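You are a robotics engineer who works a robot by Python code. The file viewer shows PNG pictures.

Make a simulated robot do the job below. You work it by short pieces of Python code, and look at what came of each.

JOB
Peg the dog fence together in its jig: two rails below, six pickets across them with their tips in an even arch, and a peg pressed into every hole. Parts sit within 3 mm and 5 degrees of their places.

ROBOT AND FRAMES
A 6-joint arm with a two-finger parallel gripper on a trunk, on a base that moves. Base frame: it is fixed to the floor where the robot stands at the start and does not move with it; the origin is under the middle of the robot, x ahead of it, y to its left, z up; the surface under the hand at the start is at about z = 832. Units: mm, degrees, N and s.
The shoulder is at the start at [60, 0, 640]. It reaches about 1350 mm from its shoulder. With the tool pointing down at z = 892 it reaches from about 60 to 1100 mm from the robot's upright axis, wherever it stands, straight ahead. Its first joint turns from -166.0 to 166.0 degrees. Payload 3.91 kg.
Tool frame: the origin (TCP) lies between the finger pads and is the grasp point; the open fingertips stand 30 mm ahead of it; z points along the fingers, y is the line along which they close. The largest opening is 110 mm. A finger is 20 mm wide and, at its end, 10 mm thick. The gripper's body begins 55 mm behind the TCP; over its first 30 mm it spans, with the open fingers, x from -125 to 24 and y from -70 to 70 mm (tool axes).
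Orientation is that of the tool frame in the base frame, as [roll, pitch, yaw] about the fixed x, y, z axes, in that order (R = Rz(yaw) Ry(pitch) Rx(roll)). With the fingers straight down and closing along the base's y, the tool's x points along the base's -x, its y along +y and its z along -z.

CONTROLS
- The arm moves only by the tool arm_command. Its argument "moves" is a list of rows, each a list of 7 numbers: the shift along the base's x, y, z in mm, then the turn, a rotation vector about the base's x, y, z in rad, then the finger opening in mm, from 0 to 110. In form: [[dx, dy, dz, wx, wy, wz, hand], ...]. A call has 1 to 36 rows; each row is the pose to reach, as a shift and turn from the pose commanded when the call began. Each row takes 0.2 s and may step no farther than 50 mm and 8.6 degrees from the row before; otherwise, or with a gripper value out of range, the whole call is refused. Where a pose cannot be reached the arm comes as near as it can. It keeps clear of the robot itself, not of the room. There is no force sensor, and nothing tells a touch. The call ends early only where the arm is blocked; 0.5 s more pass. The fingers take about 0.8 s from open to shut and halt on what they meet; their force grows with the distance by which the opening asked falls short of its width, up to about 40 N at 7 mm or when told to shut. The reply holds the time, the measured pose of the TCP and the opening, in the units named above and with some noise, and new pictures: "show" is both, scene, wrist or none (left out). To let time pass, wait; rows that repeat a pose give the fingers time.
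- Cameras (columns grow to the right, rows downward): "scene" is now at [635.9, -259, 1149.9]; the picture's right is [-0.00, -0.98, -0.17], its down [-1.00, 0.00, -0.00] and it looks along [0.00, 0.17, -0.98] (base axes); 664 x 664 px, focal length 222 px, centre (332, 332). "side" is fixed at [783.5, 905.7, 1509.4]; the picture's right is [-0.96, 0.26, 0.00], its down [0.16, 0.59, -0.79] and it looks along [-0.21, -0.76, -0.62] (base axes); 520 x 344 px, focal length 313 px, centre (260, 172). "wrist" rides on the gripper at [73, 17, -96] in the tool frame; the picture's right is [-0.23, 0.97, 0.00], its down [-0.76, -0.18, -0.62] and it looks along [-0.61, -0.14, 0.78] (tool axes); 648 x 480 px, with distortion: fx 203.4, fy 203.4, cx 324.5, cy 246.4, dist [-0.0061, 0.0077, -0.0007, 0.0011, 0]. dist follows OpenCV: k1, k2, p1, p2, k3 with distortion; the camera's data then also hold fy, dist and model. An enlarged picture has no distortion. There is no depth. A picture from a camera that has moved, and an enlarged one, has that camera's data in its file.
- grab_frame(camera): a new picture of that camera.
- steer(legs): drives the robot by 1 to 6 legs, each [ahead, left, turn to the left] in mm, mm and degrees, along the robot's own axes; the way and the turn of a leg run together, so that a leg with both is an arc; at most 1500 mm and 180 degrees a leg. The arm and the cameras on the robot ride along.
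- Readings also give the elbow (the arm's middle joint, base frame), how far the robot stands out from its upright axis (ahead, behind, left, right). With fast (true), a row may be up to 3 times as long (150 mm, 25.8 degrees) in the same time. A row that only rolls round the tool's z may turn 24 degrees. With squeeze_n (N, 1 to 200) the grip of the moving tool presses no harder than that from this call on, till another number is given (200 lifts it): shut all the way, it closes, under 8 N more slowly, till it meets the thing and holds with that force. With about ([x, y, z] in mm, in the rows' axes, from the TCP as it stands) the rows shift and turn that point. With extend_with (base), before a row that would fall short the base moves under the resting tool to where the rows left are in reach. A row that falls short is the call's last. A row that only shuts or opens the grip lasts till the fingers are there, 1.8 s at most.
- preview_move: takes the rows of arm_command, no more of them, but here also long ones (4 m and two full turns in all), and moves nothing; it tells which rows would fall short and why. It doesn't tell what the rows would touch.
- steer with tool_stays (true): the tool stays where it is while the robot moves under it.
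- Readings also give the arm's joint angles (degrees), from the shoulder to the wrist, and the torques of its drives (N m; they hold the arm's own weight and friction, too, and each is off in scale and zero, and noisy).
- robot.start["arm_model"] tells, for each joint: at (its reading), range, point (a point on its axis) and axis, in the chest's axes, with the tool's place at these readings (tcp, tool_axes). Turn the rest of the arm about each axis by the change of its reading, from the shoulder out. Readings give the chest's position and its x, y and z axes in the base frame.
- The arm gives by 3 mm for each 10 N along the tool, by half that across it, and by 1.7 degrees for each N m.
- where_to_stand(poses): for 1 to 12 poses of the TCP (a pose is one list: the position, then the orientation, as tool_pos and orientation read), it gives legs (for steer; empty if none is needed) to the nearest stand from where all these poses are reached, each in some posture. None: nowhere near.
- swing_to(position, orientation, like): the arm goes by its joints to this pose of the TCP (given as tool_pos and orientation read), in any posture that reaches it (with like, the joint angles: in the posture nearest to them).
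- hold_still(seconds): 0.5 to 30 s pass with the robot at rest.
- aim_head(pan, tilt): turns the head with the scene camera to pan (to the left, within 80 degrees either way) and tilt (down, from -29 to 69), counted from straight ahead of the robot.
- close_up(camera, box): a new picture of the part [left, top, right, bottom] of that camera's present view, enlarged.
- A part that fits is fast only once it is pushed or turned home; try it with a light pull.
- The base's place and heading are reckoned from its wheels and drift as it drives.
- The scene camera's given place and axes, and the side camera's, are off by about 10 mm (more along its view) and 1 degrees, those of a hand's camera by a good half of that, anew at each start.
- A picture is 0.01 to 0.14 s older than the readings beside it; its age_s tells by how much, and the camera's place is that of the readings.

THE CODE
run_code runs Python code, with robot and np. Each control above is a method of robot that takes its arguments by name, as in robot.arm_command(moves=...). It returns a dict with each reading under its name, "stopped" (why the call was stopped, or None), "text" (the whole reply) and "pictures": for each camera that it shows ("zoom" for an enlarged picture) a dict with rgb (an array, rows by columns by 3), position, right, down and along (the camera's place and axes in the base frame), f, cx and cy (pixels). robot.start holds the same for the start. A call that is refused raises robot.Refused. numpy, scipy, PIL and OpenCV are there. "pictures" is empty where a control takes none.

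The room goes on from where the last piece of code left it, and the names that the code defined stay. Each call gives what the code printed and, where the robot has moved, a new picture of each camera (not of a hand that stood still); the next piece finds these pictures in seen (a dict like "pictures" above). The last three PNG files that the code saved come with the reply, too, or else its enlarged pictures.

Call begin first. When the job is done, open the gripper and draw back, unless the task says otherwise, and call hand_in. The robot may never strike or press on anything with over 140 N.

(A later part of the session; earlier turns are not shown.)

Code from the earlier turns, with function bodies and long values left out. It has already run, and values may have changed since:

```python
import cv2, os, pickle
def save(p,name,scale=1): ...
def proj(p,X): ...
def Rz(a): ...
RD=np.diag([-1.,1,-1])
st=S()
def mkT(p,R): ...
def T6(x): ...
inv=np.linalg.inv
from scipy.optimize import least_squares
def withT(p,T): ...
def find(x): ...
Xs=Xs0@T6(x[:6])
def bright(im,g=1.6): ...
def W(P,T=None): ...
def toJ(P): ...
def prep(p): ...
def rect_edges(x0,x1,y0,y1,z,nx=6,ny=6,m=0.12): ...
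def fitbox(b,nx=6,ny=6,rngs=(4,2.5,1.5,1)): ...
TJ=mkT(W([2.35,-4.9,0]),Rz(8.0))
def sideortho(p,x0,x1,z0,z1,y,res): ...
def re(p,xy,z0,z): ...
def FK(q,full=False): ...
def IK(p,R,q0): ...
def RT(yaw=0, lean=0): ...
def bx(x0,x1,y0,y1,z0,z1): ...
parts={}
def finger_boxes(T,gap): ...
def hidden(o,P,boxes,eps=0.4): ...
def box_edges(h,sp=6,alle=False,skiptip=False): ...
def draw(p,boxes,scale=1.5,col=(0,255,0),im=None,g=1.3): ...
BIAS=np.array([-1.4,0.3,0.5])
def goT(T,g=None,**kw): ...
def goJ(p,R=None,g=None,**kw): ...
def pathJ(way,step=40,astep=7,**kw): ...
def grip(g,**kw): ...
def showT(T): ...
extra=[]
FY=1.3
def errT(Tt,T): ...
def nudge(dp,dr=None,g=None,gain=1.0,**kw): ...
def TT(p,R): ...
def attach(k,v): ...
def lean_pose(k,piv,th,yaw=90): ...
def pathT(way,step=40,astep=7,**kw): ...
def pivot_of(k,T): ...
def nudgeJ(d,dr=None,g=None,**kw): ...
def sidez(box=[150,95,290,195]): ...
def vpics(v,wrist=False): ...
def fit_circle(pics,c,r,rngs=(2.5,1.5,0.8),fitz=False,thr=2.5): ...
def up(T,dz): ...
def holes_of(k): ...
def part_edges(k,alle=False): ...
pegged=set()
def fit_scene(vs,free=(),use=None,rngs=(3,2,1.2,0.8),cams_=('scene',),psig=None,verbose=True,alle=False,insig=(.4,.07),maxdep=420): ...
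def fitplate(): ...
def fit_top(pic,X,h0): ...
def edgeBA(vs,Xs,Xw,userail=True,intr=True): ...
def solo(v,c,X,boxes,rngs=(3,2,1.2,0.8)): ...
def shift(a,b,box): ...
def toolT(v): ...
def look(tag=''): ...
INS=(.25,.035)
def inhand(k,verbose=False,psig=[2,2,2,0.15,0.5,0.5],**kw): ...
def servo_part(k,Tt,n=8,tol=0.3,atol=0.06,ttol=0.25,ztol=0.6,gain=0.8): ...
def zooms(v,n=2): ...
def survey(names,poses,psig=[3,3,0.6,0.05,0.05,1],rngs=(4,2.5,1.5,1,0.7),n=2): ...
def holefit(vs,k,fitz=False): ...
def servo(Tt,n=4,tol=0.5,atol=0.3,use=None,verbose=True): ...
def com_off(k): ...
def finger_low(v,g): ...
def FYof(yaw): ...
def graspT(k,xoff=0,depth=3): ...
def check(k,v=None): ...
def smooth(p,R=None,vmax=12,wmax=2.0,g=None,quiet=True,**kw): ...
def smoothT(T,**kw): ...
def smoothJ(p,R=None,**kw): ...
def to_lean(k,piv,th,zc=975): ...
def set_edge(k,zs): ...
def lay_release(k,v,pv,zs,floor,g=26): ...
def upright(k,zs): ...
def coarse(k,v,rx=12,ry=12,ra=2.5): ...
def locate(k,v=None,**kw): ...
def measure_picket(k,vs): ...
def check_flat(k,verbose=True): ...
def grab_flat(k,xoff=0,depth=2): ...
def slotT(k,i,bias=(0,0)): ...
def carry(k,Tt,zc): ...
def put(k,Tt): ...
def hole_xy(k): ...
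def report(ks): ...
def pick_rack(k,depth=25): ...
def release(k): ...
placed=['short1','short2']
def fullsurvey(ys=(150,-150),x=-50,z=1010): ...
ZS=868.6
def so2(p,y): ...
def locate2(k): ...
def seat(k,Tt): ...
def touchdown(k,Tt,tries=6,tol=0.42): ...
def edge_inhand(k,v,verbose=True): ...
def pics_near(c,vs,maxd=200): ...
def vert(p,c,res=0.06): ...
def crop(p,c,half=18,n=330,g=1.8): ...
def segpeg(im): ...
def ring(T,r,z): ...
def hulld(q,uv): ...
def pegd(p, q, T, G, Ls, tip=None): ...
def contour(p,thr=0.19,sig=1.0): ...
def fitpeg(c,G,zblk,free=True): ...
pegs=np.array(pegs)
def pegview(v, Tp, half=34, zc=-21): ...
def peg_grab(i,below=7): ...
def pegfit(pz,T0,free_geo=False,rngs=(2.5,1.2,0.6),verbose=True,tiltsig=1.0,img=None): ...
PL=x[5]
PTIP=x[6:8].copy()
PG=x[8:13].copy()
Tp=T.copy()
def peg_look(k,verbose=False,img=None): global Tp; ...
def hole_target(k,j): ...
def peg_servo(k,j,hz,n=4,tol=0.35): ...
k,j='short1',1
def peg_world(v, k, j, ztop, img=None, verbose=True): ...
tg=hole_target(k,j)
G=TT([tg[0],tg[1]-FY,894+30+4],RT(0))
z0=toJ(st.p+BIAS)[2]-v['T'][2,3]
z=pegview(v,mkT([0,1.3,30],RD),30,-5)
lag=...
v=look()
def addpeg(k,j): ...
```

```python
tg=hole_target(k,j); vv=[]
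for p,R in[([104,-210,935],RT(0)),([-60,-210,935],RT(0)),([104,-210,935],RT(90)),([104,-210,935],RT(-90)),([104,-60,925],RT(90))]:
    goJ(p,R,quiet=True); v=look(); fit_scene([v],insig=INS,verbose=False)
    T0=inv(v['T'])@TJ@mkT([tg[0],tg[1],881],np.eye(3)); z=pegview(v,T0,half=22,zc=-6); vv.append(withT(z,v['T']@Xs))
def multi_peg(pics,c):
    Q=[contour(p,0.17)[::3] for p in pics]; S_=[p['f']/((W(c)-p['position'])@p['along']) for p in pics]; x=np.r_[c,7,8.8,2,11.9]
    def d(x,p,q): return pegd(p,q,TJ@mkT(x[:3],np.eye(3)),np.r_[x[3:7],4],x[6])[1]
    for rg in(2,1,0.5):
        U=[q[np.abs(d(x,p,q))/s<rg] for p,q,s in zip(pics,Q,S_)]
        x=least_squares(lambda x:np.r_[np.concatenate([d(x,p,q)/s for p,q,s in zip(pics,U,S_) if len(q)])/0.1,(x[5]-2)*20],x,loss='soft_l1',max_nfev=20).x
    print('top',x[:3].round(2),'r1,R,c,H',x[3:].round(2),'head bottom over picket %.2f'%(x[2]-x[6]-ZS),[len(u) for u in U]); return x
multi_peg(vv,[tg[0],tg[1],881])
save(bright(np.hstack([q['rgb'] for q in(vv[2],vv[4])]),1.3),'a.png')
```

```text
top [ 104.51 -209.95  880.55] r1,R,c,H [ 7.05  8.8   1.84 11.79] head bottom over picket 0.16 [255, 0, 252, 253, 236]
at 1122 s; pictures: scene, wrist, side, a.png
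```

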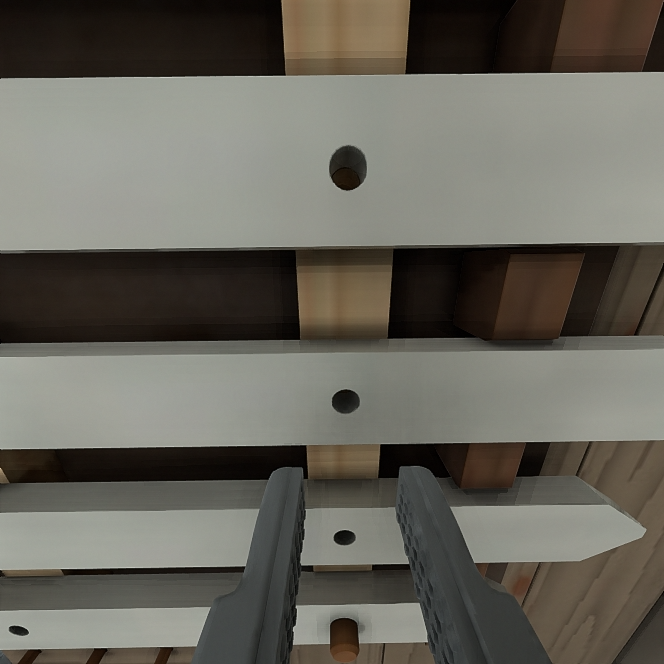

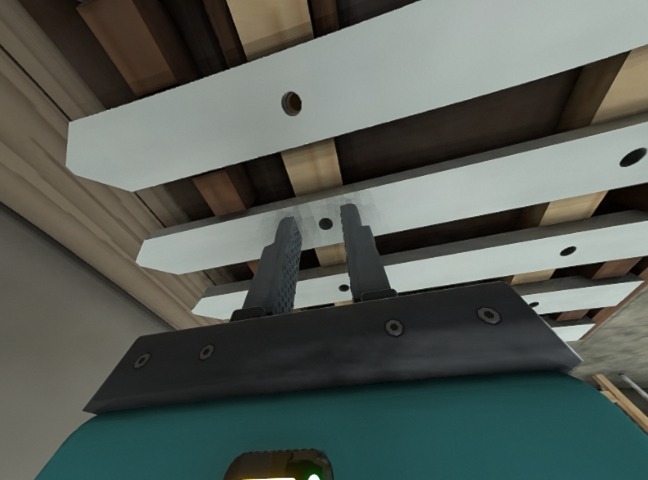

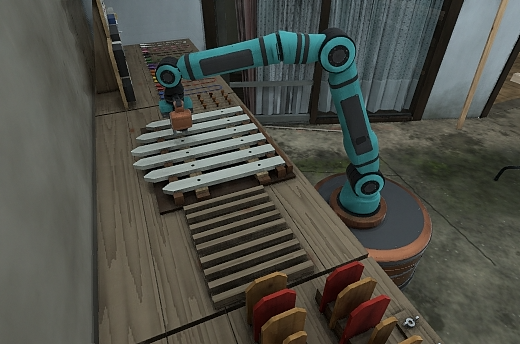

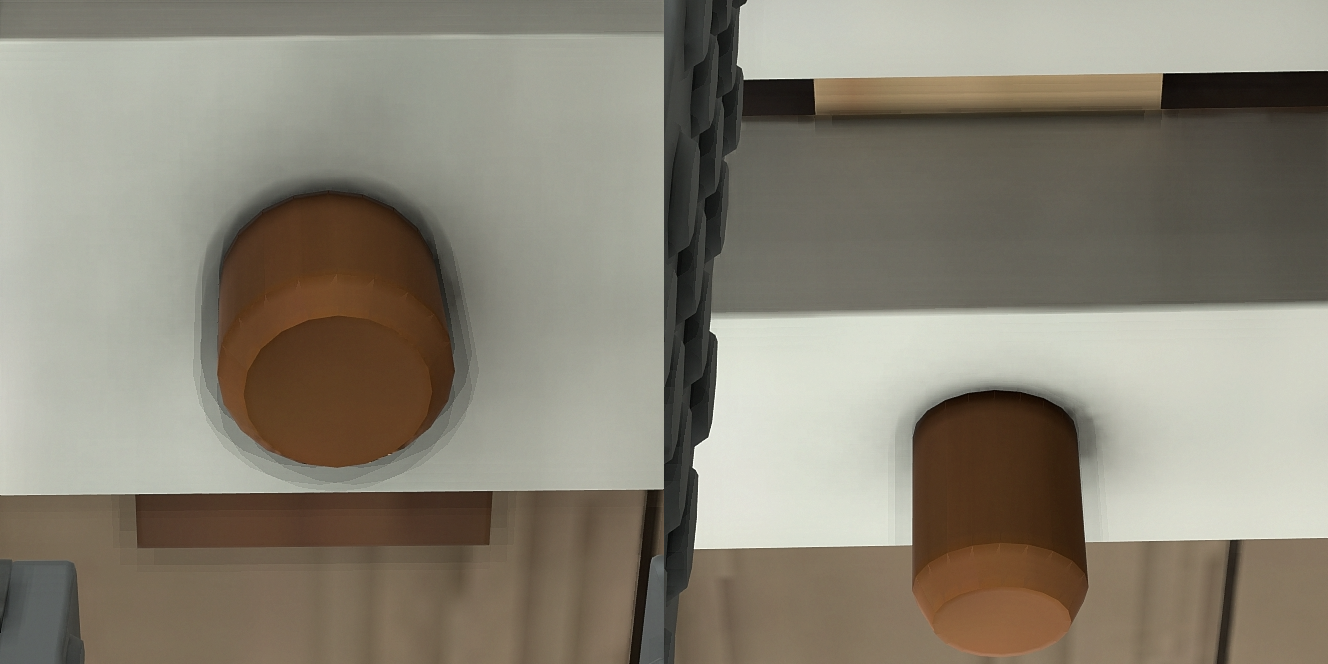

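```python
HOME=13.5
def meas():
    v=look(); fit_scene([v],insig=INS,verbose=False); return v
def fetch_peg(i):
    global Tp
    peg_grab(i)
    v=meas(); Tp=inv(v['T'])@TJ@mkT([pegs[i][0],pegs[i][1],865.75],np.eye(3)); Tp=mkT([Tp[0,3],FY-0.1,Tp[2,3]],Tp[:3,:3])
    r=grip(0,quiet=True); robot.hold_still(seconds=0.5); assert 14<r['finger_gap']<19,r['finger_gap']
    for dz in(4,6,12):
        r=smooth(st.p+[0,0,dz],vmax=2.5); assert r['finger_gap']>14,'lost the peg at the block'
    r=smooth(st.p+[0,0,950-toJ(st.p+BIAS)[2]],vmax=8); assert r['finger_gap']>14,'lost the peg'
def peg_inhand(v,img='p.png'):
    global Tp
    pz=pegview(v,Tp,half=36,zc=-19); q0=contour(pz,0.17)[::3]; s=pz['f']/((W([0,0,-20],Tp)-pz['position'])@pz['along'])
    sc=[(np.exp(-(pegd(pz,q0,mkT(Tp[:3,3]+[0,0,dz],Tp[:3,:3]),PG,PL,PTIP)[0]/s/0.5)**2).sum(),dz) for dz in np.arange(-2,16,0.5)]
    dz=max(sc)[1]; T,x,n,m=pegfit(pz,mkT(Tp[:3,3]+[0,0,dz],Tp[:3,:3]),img=img,rngs=(1.5,1,0.6))
    slip=T[2,3]-Tp[2,3]; print('  slip %.1f'%slip); assert m<0.12 and n>150 and slip<10 and np.abs(x[3:5]).max()<4
    Tp=T
def insert_peg(k,j):
    tg=hole_target(k,j)
    r=smoothJ([tg[0],tg[1]-FY,950],RT(0),vmax=16); assert r['finger_gap']>14,'lost the peg on the way'
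    peg_inhand(meas())
    smoothJ([tg[0],tg[1]-FY,ZS+7+Tp[2,3]+PL],RT(0),vmax=5)
    peg_inhand(meas())
    v,e=peg_servo(k,j,3.5,n=3,tol=0.4); assert np.abs(e[:2]).max()<1.0
    z0=toJ(st.p+BIAS)[2]-v['T'][2,3]; depth=ZS-W([0,0,-PL],v['T']@Tp)[2]
    for want in(5,12,18):
        smooth(st.p+[0,0,-(want-depth)],vmax=2); v=meas(); depth=ZS-W([0,0,-PL],v['T']@Tp)[2]; lag=v['T'][2,3]+z0-toJ(st.p+BIAS)[2]
        print('   depth %.1f lag %.1f'%(depth,lag)); assert lag<4.5,'peg resists early'
    if lag>1: smooth(st.p+[0,0,lag-0.8],vmax=2)
    grip(28,quiet=True); nudge([0,0,32],step=6,quiet=True)
def press_peg(k,j):
    tg=hole_target(k,j); v=meas(); top,im=peg_world(v,k,j,893); assert 888<top[2]<900 and np.abs(top[:2]-tg[:2]).max()<3.5
    grip(0,quiet=True)
    v=servo(TT([tg[0],tg[1]-FY,top[2]+30+4.5],RT(0)),n=2,tol=0.8,verbose=False)
    z0=toJ(st.p+BIAS)[2]-v['T'][2,3]; log=[]; last=99
    for it in range(14):
        dz=5 if it==0 else (3 if last>HOME+1.5 else 2.5)
        smooth(st.p+[0,0,-dz],vmax=1.5); v=meas(); lag=v['T'][2,3]+z0-toJ(st.p+BIAS)[2]; h=v['T'][2,3]-30-ZS; log.append('%.1f/%.0fN'%(h,lag/0.3))
        last=h
        if (lag>11 and h<HOME+0.7) or lag>16: break
    print('   press',' '.join(log))
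    smooth(st.p+[0,0,lag+3],vmax=3); nudge([0,0,12],step=6,quiet=True); grip(30,quiet=True)
    v=meas(); top,im=peg_world(v,k,j,881); pegimgs[(k,j)]=im
    assert h<HOME+0.7,'not home'
    pegged.add((k,holes_of(k)[0][j])); addpeg(k,j)
    nudge([0,0,25],step=12,quiet=True)
pegimgs={}; used=[0]
def do_peg(k,j):
    i=len(used); print('== peg',i,'->',k,j); fetch_peg(i); used.append(i); insert_peg(k,j); press_peg(k,j)
vs=fullsurvey((150,-150))
do_peg('short1',0)
save(pegimgs[('short1',0)],'a.png')
```

```text
short1 xyz [  -1.61 -209.83  860.43] rpy [ 0.02 -0.02  0.03] d [-0.02 -0.06 -0.05  0.    0.    0.  ] sd [0.26 0.11 0.2  0.05 0.05 0.03]
  short2 xyz [ -1.9  210.68 860.5 ] rpy [-0.03  0.03 -0.02] d [-0.21 -0.15  0.   -0.01  0.01 -0.01] sd [0.12 0.08 0.14 0.05 0.05 0.03]
  mid1 xyz [  21.43 -126.18  860.64] rpy [-0.03 -0.03 -0.11] d [ 0.01 -0.04 -0.1  -0.01 -0.   -0.  ] sd [0.1  0.07 0.1  0.05 0.03 0.03]
  mid2 xyz [ 21.43 126.61 860.64] rpy [ 0.01 -0.02 -0.03] d [ 0.02 -0.04  0.02  0.    0.    0.04] sd [0.1  0.07 0.09 0.05 0.03 0.03]
  long1 xyz [ 34.71 -41.6  860.6 ] rpy [-0.07 -0.   -0.04] d [-0.01 -0.15  0.1  -0.01 -0.01 -0.01] sd [0.09 0.07 0.07 0.04 0.02 0.02]
  long2 xyz [ 34.76  42.14 860.59] rpy [-0.03  0.    0.09] d [ 0.01 -0.19  0.09 -0.01  0.01  0.01] sd [0.09 0.07 0.07 0.04 0.02 0.02]
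  rail1 xyz [104.41   0.31 841.87] rpy [ 0.02  0.   90.01] d [0.07 0.09 0.06 0.   0.   0.01] sd [0.15 0.09 0.16 0.05 0.05 0.03]
  rail2 xyz [-105.45    0.34  842.  ] rpy [ 0.07  0.01 90.01] d [-0.03 -0.08  0.04  0.   -0.   -0.02] sd [0.17 0.15 0.18 0.05 0.05 0.05]
  n 4618 med 0.41 tool xyz [ -50.   -149.71 1009.87] rpy [-179.99   -0.16  179.99] corr [ 0.05 -0.24  0.08 -0.   -0.    0.  ]
short1 xyz [  -1.61 -209.83  860.43] rpy [ 0.02 -0.02  0.03]   rail2 off [ 0.18 -0.23]  rail1 off [ 0.34 -0.1 ]
short2 xyz [ -1.9  210.68 860.5 ] rpy [-0.03  0.03 -0.02]   rail2 off [-0.02  0.37]  rail1 off [0.13 0.34]
mid1 xyz [  21.43 -126.18  860.64] rpy [-0.03 -0.03 -0.11]   rail2 off [-0.17 -0.26]  rail1 off [-0.01 -0.65]
mid2 xyz [ 21.43 126.61 860.64] rpy [ 0.01 -0.02 -0.03]   rail2 off [-0.11  0.32]  rail1 off [0.04 0.26]
long1 xyz [ 34.71 -41.6  860.6 ] rpy [-0.07 -0.   -0.04]   rail2 off [-0.17  0.17]  rail1 off [-0.01  0.05]
long2 xyz [ 34.76  42.14 860.59] rpy [-0.03  0.    0.09]   rail2 off [-0.1  -0.43]  rail1 off [ 0.05 -0.06]
== peg 1 -> short1 0
   err [-0.03  0.65 -1.4 ] [ 0.01 -0.16  0.01]
   err [ 0.26  0.62 -0.65] [ 0.01 -0.16  0.01]
   err [ 0.51 -0.44  0.14] [ 0.01 -0.16  0.01]
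   err [-0.39 -0.4  -0.04] [ 0.01 -0.16  0.01]
  peg top [ 0.19  1.19 10.86] tip [ 0.21  1.15 53.66] tilt [-0.06  0.19] 321 0.036 
  slip -0.1
  peg top [ 0.14  1.21 10.83] tip [ 0.12  1.15 53.63] tilt [-0.02 -0.06] 322 0.034 
  slip -0.0
   err [ 0.04  0.28 -2.98]
   err [ 0.28  0.28 -0.36]
   depth 5.4 lag -0.4
   depth 10.8 lag 0.8
   depth 17.2 lag 1.5
  peg short1 0 top [-103.88 -209.5   895.46] head above picket 14.94 524 0.068
   press 27.3/1N 26.5/8N 25.7/16N 24.3/21N 20.4/18N 18.0/20N 14.7/19N 13.5/23N 13.4/31N 13.3/40N
  peg short1 0 top [-104.54 -209.7   881.52] head above picket 1.00 407 0.061
at 1188 s; pictures: scene, wrist, side, s.png, p.png, a.png
```

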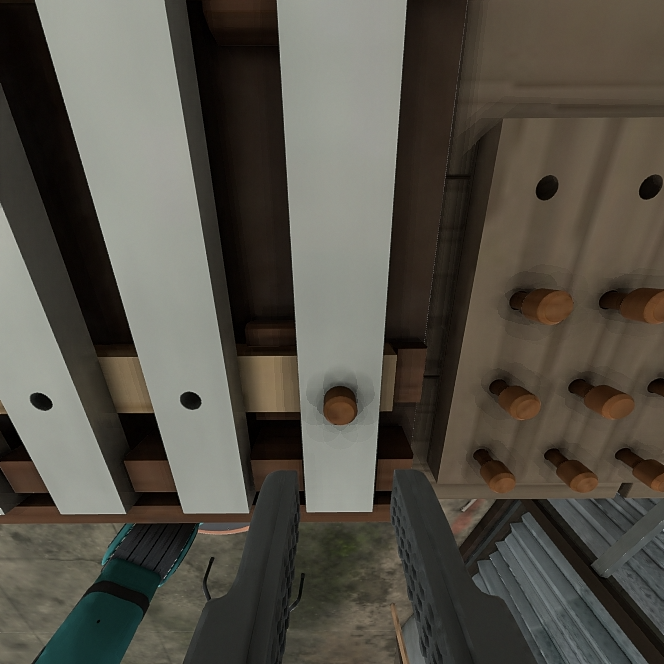

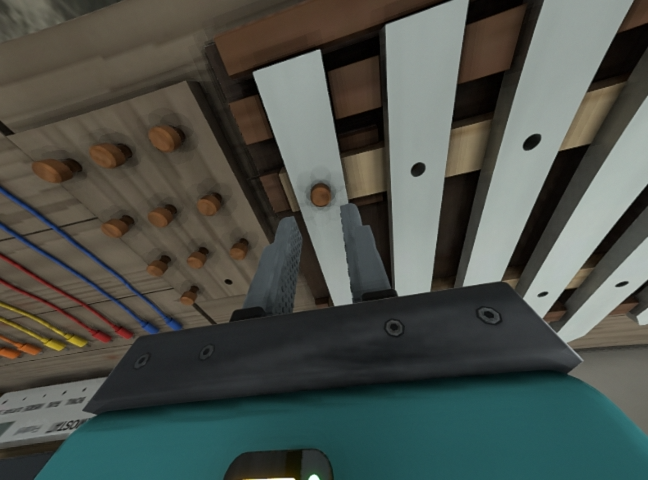

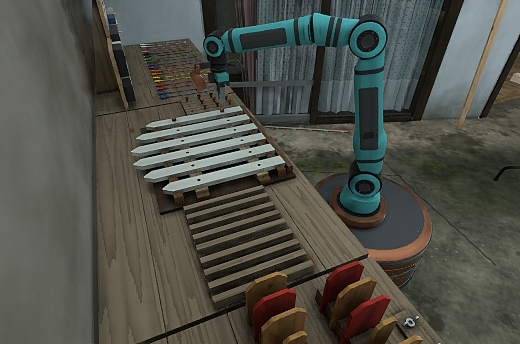

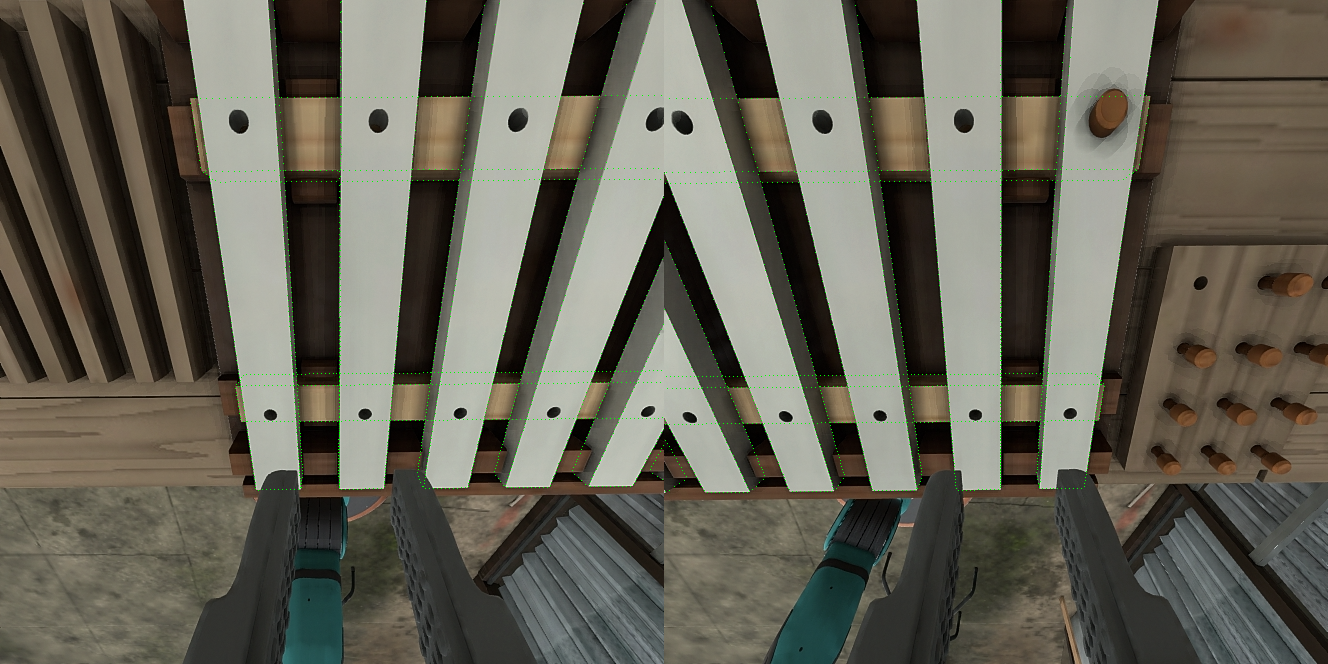

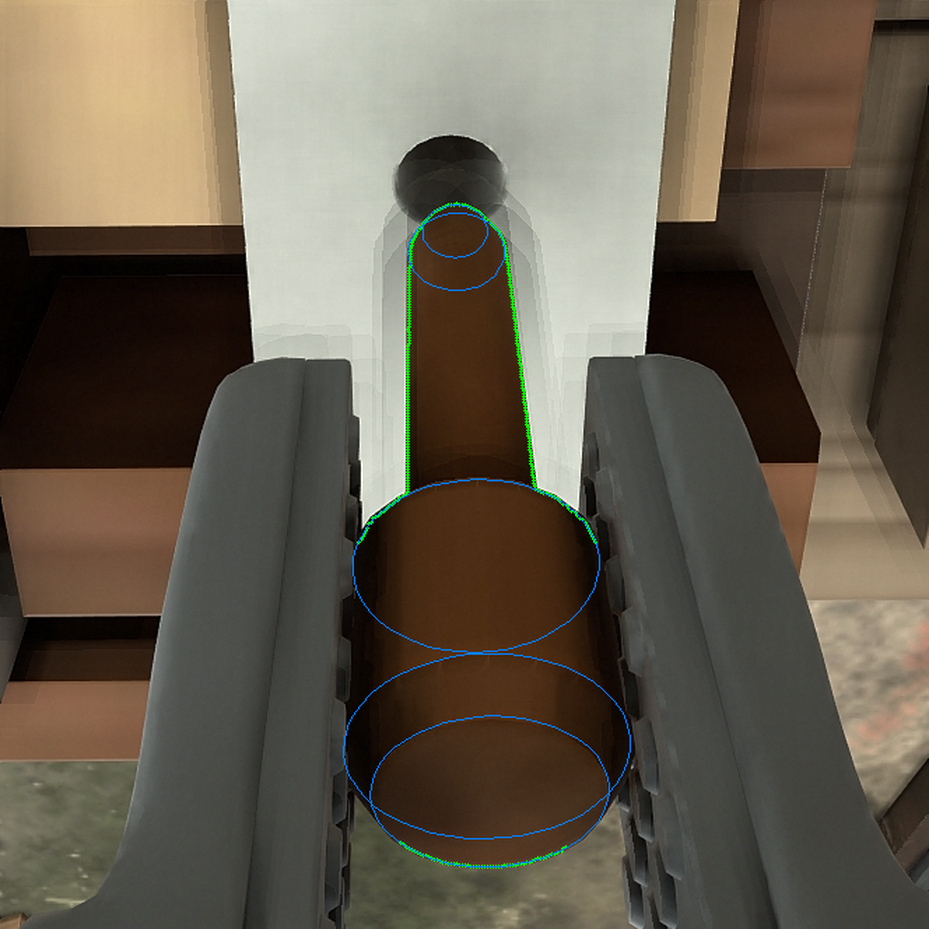

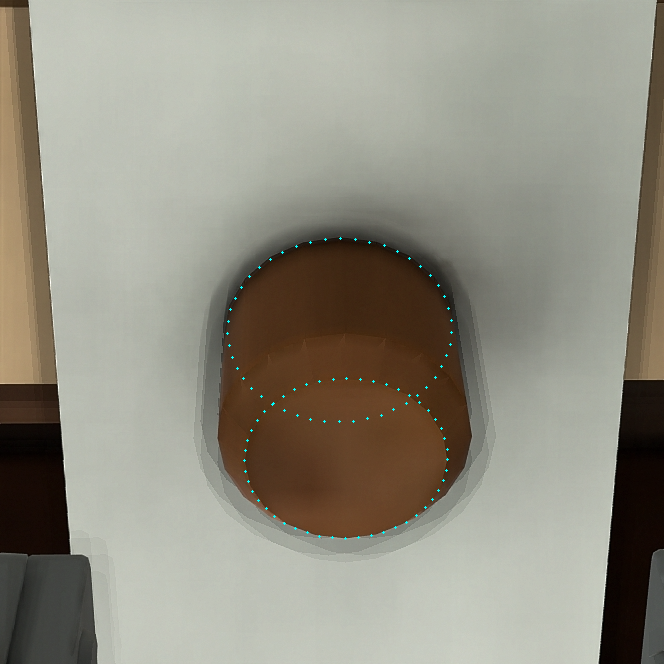

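```python
do_peg('short2',1)
do_peg('short2',0)
vs=fullsurvey((150,-150))
save(np.hstack([pegimgs[('short2',1)],pegimgs[('short2',0)]]),'a.png',0.6)
```

```text
== peg 2 -> short2 1
   err [ 0.95  0.58 -1.42] [-0.18 -0.13 -0.  ]
   err [ 0.2  -0.39 -0.63] [-0.17 -0.12 -0.01]
   err [ 0.4  -0.45  0.08] [-0.18 -0.13 -0.  ]
   err [-0.37  0.57 -0.12] [-0.18 -0.13 -0.  ]
  peg top [ 0.47  1.2  10.91] tip [ 0.47  0.96 53.7 ] tilt [-0.13  0.13] 324 0.045 
  slip -0.1
  peg top [ 0.41  1.19 10.87] tip [ 0.34  0.98 53.67] tilt [ 0.03 -0.1 ] 330 0.047 
  slip -0.0
   err [ 0.87 -0.2  -3.6 ]
   err [-0.22  0.21  0.42]
   depth 4.4 lag 0.6
   depth 10.8 lag 1.8
   depth 17.7 lag 2.1
  peg short2 1 top [105.82 210.55 894.97] head above picket 14.46 485 0.070
   press 26.8/3N 26.1/11N 25.4/18N 24.2/24N 19.8/20N 16.9/20N 13.6/19N 13.5/27N 13.5/35N 13.4/43N
  peg short2 1 top [105.36 210.26 881.56] head above picket 1.04 407 0.066
== peg 3 -> short2 0
   err [-0.07  0.03 -0.99] [-0.17  0.17 -0.01]
   err [ 0.23  0.02 -0.4 ] [-0.17  0.17 -0.01]
  peg top [-0.19  1.16 11.47] tip [ 0.02  1.39 54.27] tilt [0.48 0.12] 316 0.022 
  slip 0.0
  peg top [-0.21  1.17 11.44] tip [-0.06  1.38 54.24] tilt [-0.03 -0.08] 318 0.024 
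  slip -0.0
   err [ 0.16 -0.68 -3.2 ]
   err [-0.43  0.28  0.2 ]
   depth 4.2 lag 0.8
   depth 11.0 lag 1.8
   depth 17.7 lag 2.1
  peg short2 0 top [-104.21  210.45  894.9 ] head above picket 14.38 530 0.073
   press 26.7/1N 26.4/10N 25.5/17N 24.4/23N 20.2/19N 18.0/22N 14.7/21N 13.4/25N 13.4/33N 13.3/41N
  peg short2 0 top [-104.55  210.53  881.47] head above picket 0.95 406 0.060
  short1 xyz [  -1.45 -209.99  860.41] rpy [ 0.02 -0.01  0.07] d [ 0.16 -0.16 -0.02  0.    0.    0.04] sd [0.59 0.11 0.21 0.05 0.05 0.03]
  short2 xyz [ -1.64 210.68 860.39] rpy [-0.04  0.04 -0.01] d [ 0.27  0.   -0.11 -0.    0.01  0.01] sd [0.7  0.1  0.19 0.05 0.05 0.03]
  mid1 xyz [  21.51 -126.29  860.63] rpy [-0.04 -0.03 -0.12] d [ 0.08 -0.11 -0.01 -0.01 -0.01 -0.01] sd [0.1  0.08 0.1  0.05 0.03 0.03]
  mid2 xyz [ 21.5  126.52 860.65] rpy [ 0.01 -0.02 -0.01] d [ 0.07 -0.1   0.01  0.    0.    0.02] sd [0.1  0.07 0.09 0.05 0.03 0.03]
  long1 xyz [ 34.77 -41.72 860.6 ] rpy [-0.08 -0.   -0.04] d [ 0.07 -0.12  0.   -0.01 -0.    0.  ] sd [0.09 0.07 0.07 0.04 0.02 0.02]
  long2 xyz [ 34.82  42.04 860.6 ] rpy [-0.04  0.    0.08] d [ 0.07 -0.1   0.01 -0.01 -0.   -0.01] sd [0.09 0.07 0.07 0.04 0.02 0.02]
  rail1 xyz [104.48   0.06 841.87] rpy [ 0.02  0.01 90.  ] d [-0.25 -0.07  0.    0.    0.   -0.01] sd [0.15 0.09 0.16 0.05 0.05 0.03]
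  rail2 xyz [-105.24    0.29  842.02] rpy [ 0.08  0.01 90.  ] d [-0.05 -0.21  0.02  0.    0.   -0.02] sd [0.17 0.15 0.18 0.05 0.05 0.05]
  n 4484 med 0.40 tool xyz [ -49.72 -149.08 1009.1 ] rpy [ 179.79   -0.02 -179.99] corr [ 0.11 -0.23  0.06 -0.   -0.    0.  ]
short1 xyz [  -1.45 -209.99  860.41] rpy [ 0.02 -0.01  0.07]   rail2 off [ 0.19 -0.41]  rail1 off [0.46 0.07]
short2 xyz [ -1.64 210.68 860.39] rpy [-0.04  0.04 -0.01]   rail2 off [-0.02  0.41]  rail1 off [0.3  0.61]
mid1 xyz [  21.51 -126.29  860.63] rpy [-0.04 -0.03 -0.12]   rail2 off [-0.26 -0.31]  rail1 off [ 0.01 -0.53]
mid2 xyz [ 21.5  126.52 860.65] rpy [ 0.01 -0.02 -0.01]   rail2 off [-0.29  0.24]  rail1 off [0.02 0.44]
long1 xyz [ 34.77 -41.72 860.6 ] rpy [-0.08 -0.   -0.04]   rail2 off [-0.3   0.09]  rail1 off [-0.01  0.18]
long2 xyz [ 34.82  42.04 860.6 ] rpy [-0.04  0.    0.08]   rail2 off [-0.25 -0.45]  rail1 off [0.04 0.08]
at 1327 s; pictures: scene, wrist, side, p.png, s.png, a.png
```

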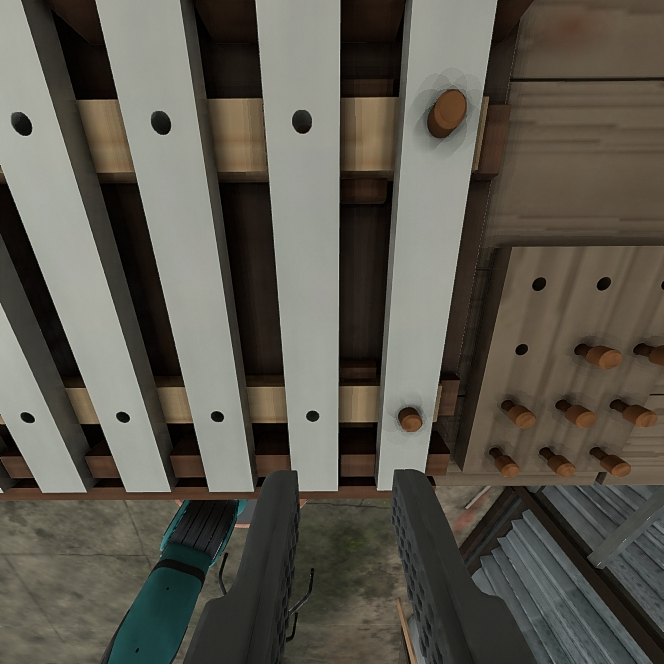

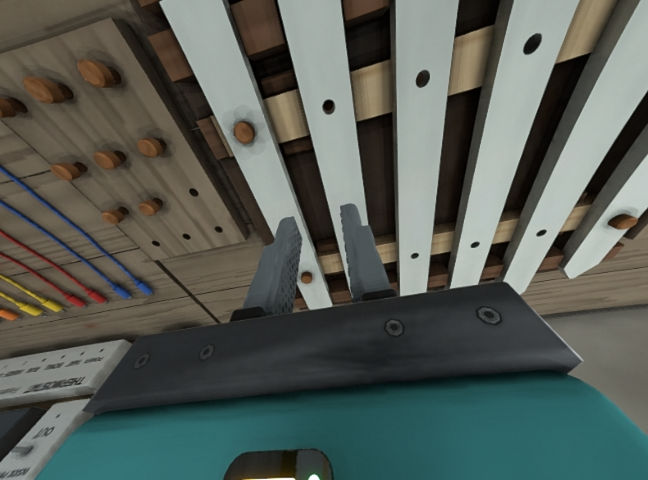

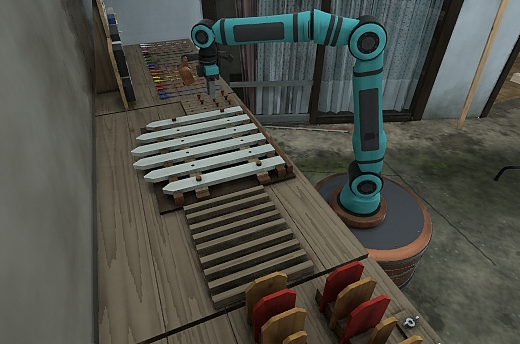

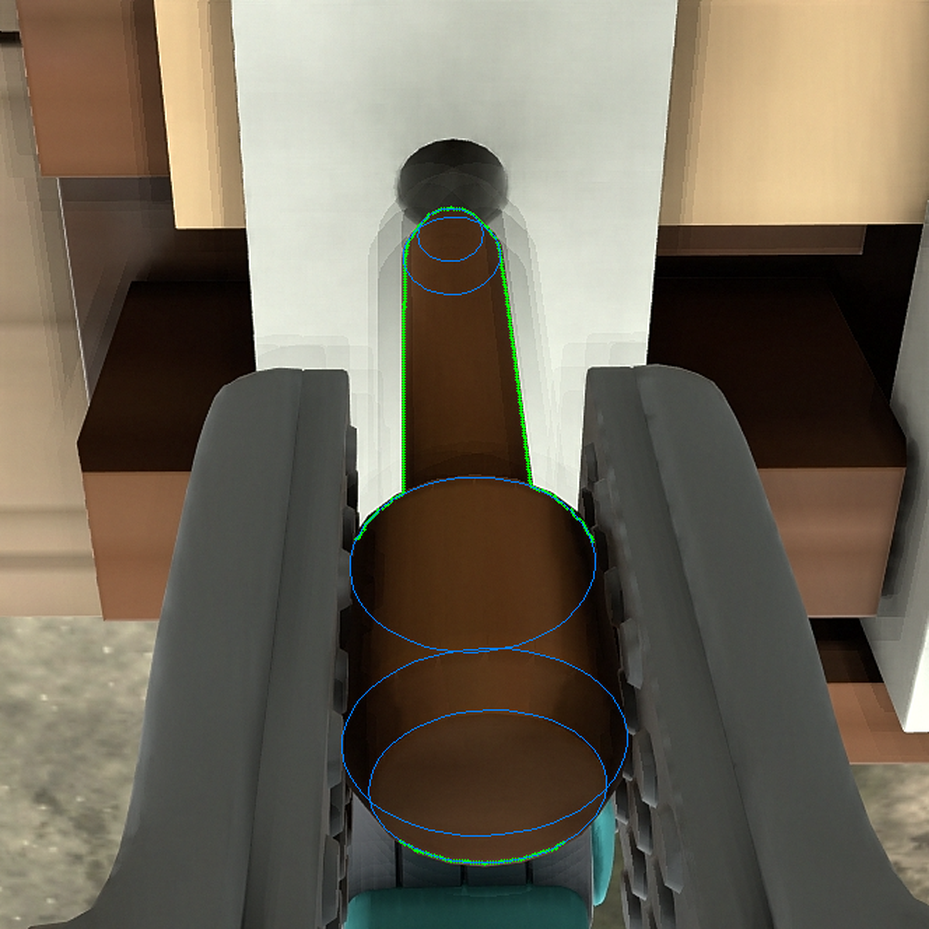

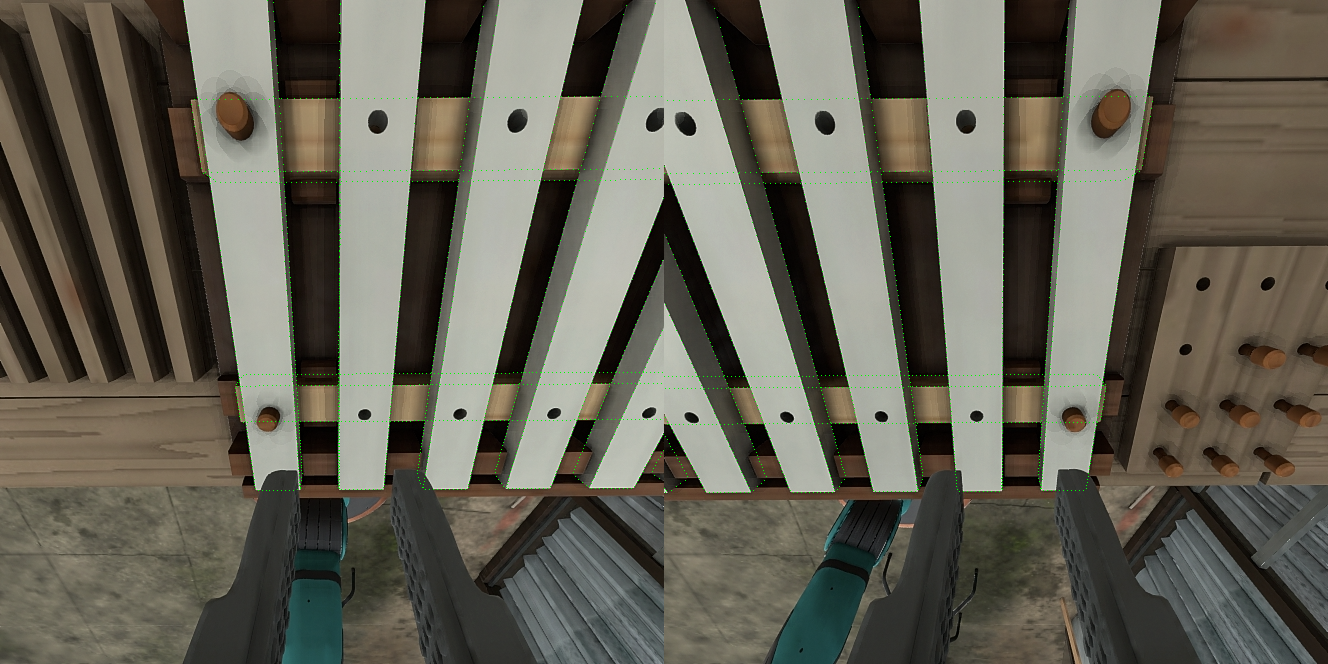

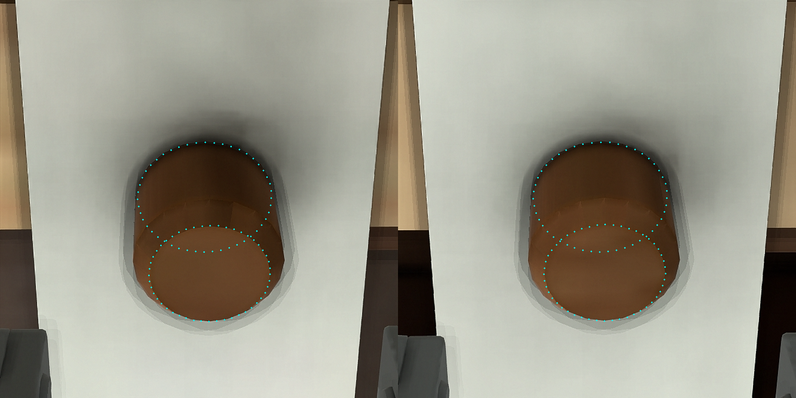

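```python
def flatten():
    for kk,b in parts.items():
        A=inv(TJ)@b['T']; b['T']=TJ@mkT([A[0,3],A[1,3],841.68 if 'rail' in kk else 860.62],Rz(np.degrees(np.arctan2(A[1,0],A[0,0]))))
def fullsurvey(ys=(150,-150),x=-50,z=1010):
    flatten()
    vs=[]
    for y in ys: goJ([x,y,z],RT(0),quiet=True); vs.append(zooms(look(),2))
    names=placed+['rail1','rail2']; o=fit_scene(vs,free=names,psig=[2,2,0.03,0.02,0.02,0.5],rngs=(2,1.2,0.8),insig=INS,maxdep=330,verbose=False)
    for kk in names: parts[kk]['T']=o[kk]
    report(placed); print(showT(parts['rail1']['T']),showT(parts['rail2']['T']))
    save(np.hstack([v['scene']['rgb'] for v in vs]),'s.png'); return vs
vs=fullsurvey()
do_peg('mid1',1); do_peg('mid1',0)
do_peg('mid2',1); do_peg('mid2',0)
vs=fullsurvey()
save(np.hstack([pegimgs[(a,b)] for a in('mid1','mid2') for b in(1,0)]),'a.png',0.5)
```

```text
short1 xyz [  -1.11 -209.88  860.62] rpy [0.   0.   0.07]   rail2 off [ 0.78 -0.26]  rail1 off [0.74 0.2 ]
short2 xyz [ -1.58 210.58 860.62] rpy [-0.    0.   -0.03]   rail2 off [0.24 0.37]  rail1 off [0.28 0.49]
mid1 xyz [  21.54 -126.26  860.62] rpy [-0.   -0.01 -0.13]   rail2 off [ 0.02 -0.23]  rail1 off [-0.01 -0.48]
mid2 xyz [ 21.52 126.48 860.62] rpy [-0.   -0.   -0.02]   rail2 off [-0.04  0.26]  rail1 off [-0.02  0.41]
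long1 xyz [ 34.78 -41.7  860.62] rpy [-0.   -0.   -0.03]   rail2 off [-0.06  0.13]  rail1 off [-0.07  0.21]
long2 xyz [ 34.82  42.04 860.62] rpy [-0.    0.    0.08]   rail2 off [-0.04 -0.42]  rail1 off [-0.03  0.09]
xyz [104.55   0.04 841.68] rpy [-0.  0. 90.] xyz [-105.45    0.25  841.68] rpy [ 0.    0.   89.99]
== peg 4 -> mid1 1
   err [-0.01 -0.35 -0.56] [-0.2  -0.02 -0.02]
   err [ 0.19 -0.39  0.14] [-0.2  -0.02 -0.01]
  peg top [ 0.38  1.15 11.27] tip [ 0.48  1.33 54.07] tilt [0.44 0.15] 318 0.025 
  slip 0.4
  peg top [ 0.37  1.18 11.26] tip [ 0.4   1.35 54.05] tilt [-0.01 -0.09] 320 0.029 
  slip -0.0
   err [ 1.2   0.79 -3.9 ]
   err [-0.59 -0.24 -0.29]
   err [-0.36 -0.23  0.29]
   depth 5.1 lag -0.1
   depth 10.8 lag 1.1
   depth 17.5 lag 1.5
  peg mid1 1 top [ 105.83 -125.89  895.  ] head above picket 14.48 507 0.072
   press 27.0/4N 26.0/11N 25.5/19N 24.4/26N 19.8/20N 17.0/21N 13.8/20N 13.5/28N 13.4/36N 13.4/44N
  peg mid1 1 top [ 105.72 -125.95  881.64] head above picket 1.12 407 0.063
== peg 5 -> mid1 0
   err [-0.84  0.02 -0.77] [ 0.07 -0.13 -0.02]
   err [0.47 0.04 0.03] [ 0.07 -0.12 -0.02]
  peg top [-0.35  1.11 11.25] tip [-0.26  1.43 54.05] tilt [0.37 0.25] 317 0.026 
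  slip 0.2
  peg top [-0.35  1.12 11.24] tip [-0.31  1.42 54.04] tilt [-0.04 -0.06] 318 0.024 
  slip -0.0
   err [ 0.31 -0.4  -3.74]
   err [-0.58  0.52 -0.12]
   err [-0.63  0.52 -0.15]
   err [ 0.59 -0.57  0.27]
   depth 4.6 lag 0.4
   depth 10.7 lag 1.6
   depth 17.6 lag 2.1
  peg mid1 0 top [-104.36 -125.6   895.47] head above picket 14.95 524 0.089
   press 27.0/2N 26.4/10N 25.2/16N 24.2/22N 19.6/17N 16.4/16N 14.1/19N 13.4/25N 13.4/33N 13.4/41N
  peg mid1 0 top [-104.59 -125.74  881.52] head above picket 1.00 407 0.056
== peg 6 -> mid2 1
   err [-0.18 -0.4  -1.41] [-0.1  -0.22 -0.01]
   err [ 0.11 -0.44  0.29] [-0.09 -0.22 -0.01]
  peg top [ 0.11  1.18 11.29] tip [ 0.14  1.14 54.09] tilt [0.04 0.26] 317 0.034 
  slip 0.5
  peg top [ 0.09  1.2  11.27] tip [ 0.06  1.16 54.06] tilt [ 0.01 -0.09] 320 0.041 
  slip -0.0
   err [ 0.37  0.31 -3.88]
   err [0.46 0.3  0.99]
   err [-0.48 -0.71 -0.75]
   err [-0.39  0.23 -0.09]
   depth 5.2 lag -0.2
   depth 11.0 lag 0.8
   depth 17.2 lag 1.6
  peg mid2 1 top [105.82 126.33 895.5 ] head above picket 14.98 516 0.076
   press 27.2/1N 26.3/8N 25.4/15N 24.3/21N 20.3/18N 17.8/19N 14.2/17N 13.5/24N 13.4/32N 13.4/40N
  peg mid2 1 top [105.42 126.21 881.59] head above picket 1.07 407 0.063
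== peg 7 -> mid2 0
   err [ 0.36 -0.16 -1.02] [-0.14  0.06 -0.03]
   err [-0.43 -0.14 -0.41] [-0.14  0.06 -0.03]
   err [-0.43 -0.13 -0.41] [-0.14  0.06 -0.03]
   err [-0.16 -0.2   0.28] [-0.14  0.06 -0.03]
  peg top [ 0.29  1.17 11.32] tip [ 0.44  1.4  54.12] tilt [0.44 0.15] 318 0.029 
  slip 0.4
  peg top [ 0.25  1.16 11.3 ] tip [ 0.37  1.41 54.1 ] tilt [ 0.04 -0.05] 318 0.026 
  slip -0.0
   err [ 0.85 -0.43 -4.17]
   err [ 0.12 -0.19  0.34]
   depth 4.8 lag 0.2
   depth 11.0 lag 1.2
   depth 17.4 lag 1.8
  peg mid2 0 top [-104.18  126.04  895.01] head above picket 14.49 544 0.079
   press 27.1/3N 26.1/10N 25.0/16N 24.3/24N 19.0/17N 15.9/16N 13.5/18N 13.4/26N 13.4/34N 13.3/43N
  peg mid2 0 top [-104.42  126.23  881.55] head above picket 1.03 405 0.060
short1 xyz [  -1.15 -209.93  860.62] rpy [0.   0.   0.11]   rail2 off [ 0.82 -0.17]  rail1 off [0.59 0.19]
short2 xyz [ -1.46 210.57 860.62] rpy [-0.    0.    0.02]   rail2 off [0.25 0.49]  rail1 off [0.49 0.52]
mid1 xyz [  21.75 -126.39  860.62] rpy [-0.   -0.   -0.07]   rail2 off [ 0.27 -0.28]  rail1 off [ 0.13 -0.57]
mid2 xyz [ 21.8  126.49 860.62] rpy [ 0.  0. -0.]   rail2 off [0.16 0.45]  rail1 off [0.31 0.4 ]
long1 xyz [ 34.78 -41.71 860.62] rpy [-0. -0. -0.]   rail2 off [-0.05  0.27]  rail1 off [-0.09  0.21]
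long2 xyz [ 34.8   42.05 860.62] rpy [-0.    0.    0.11]   rail2 off [-0.08 -0.26]  rail1 off [-0.03  0.1 ]
xyz [104.55   0.08 841.68] rpy [-0.    0.   90.03] xyz [-105.44    0.04  841.68] rpy [ 0.    0.   89.96]
at 1586 s; pictures: scene, wrist, side, p.png, s.png, a.png
```

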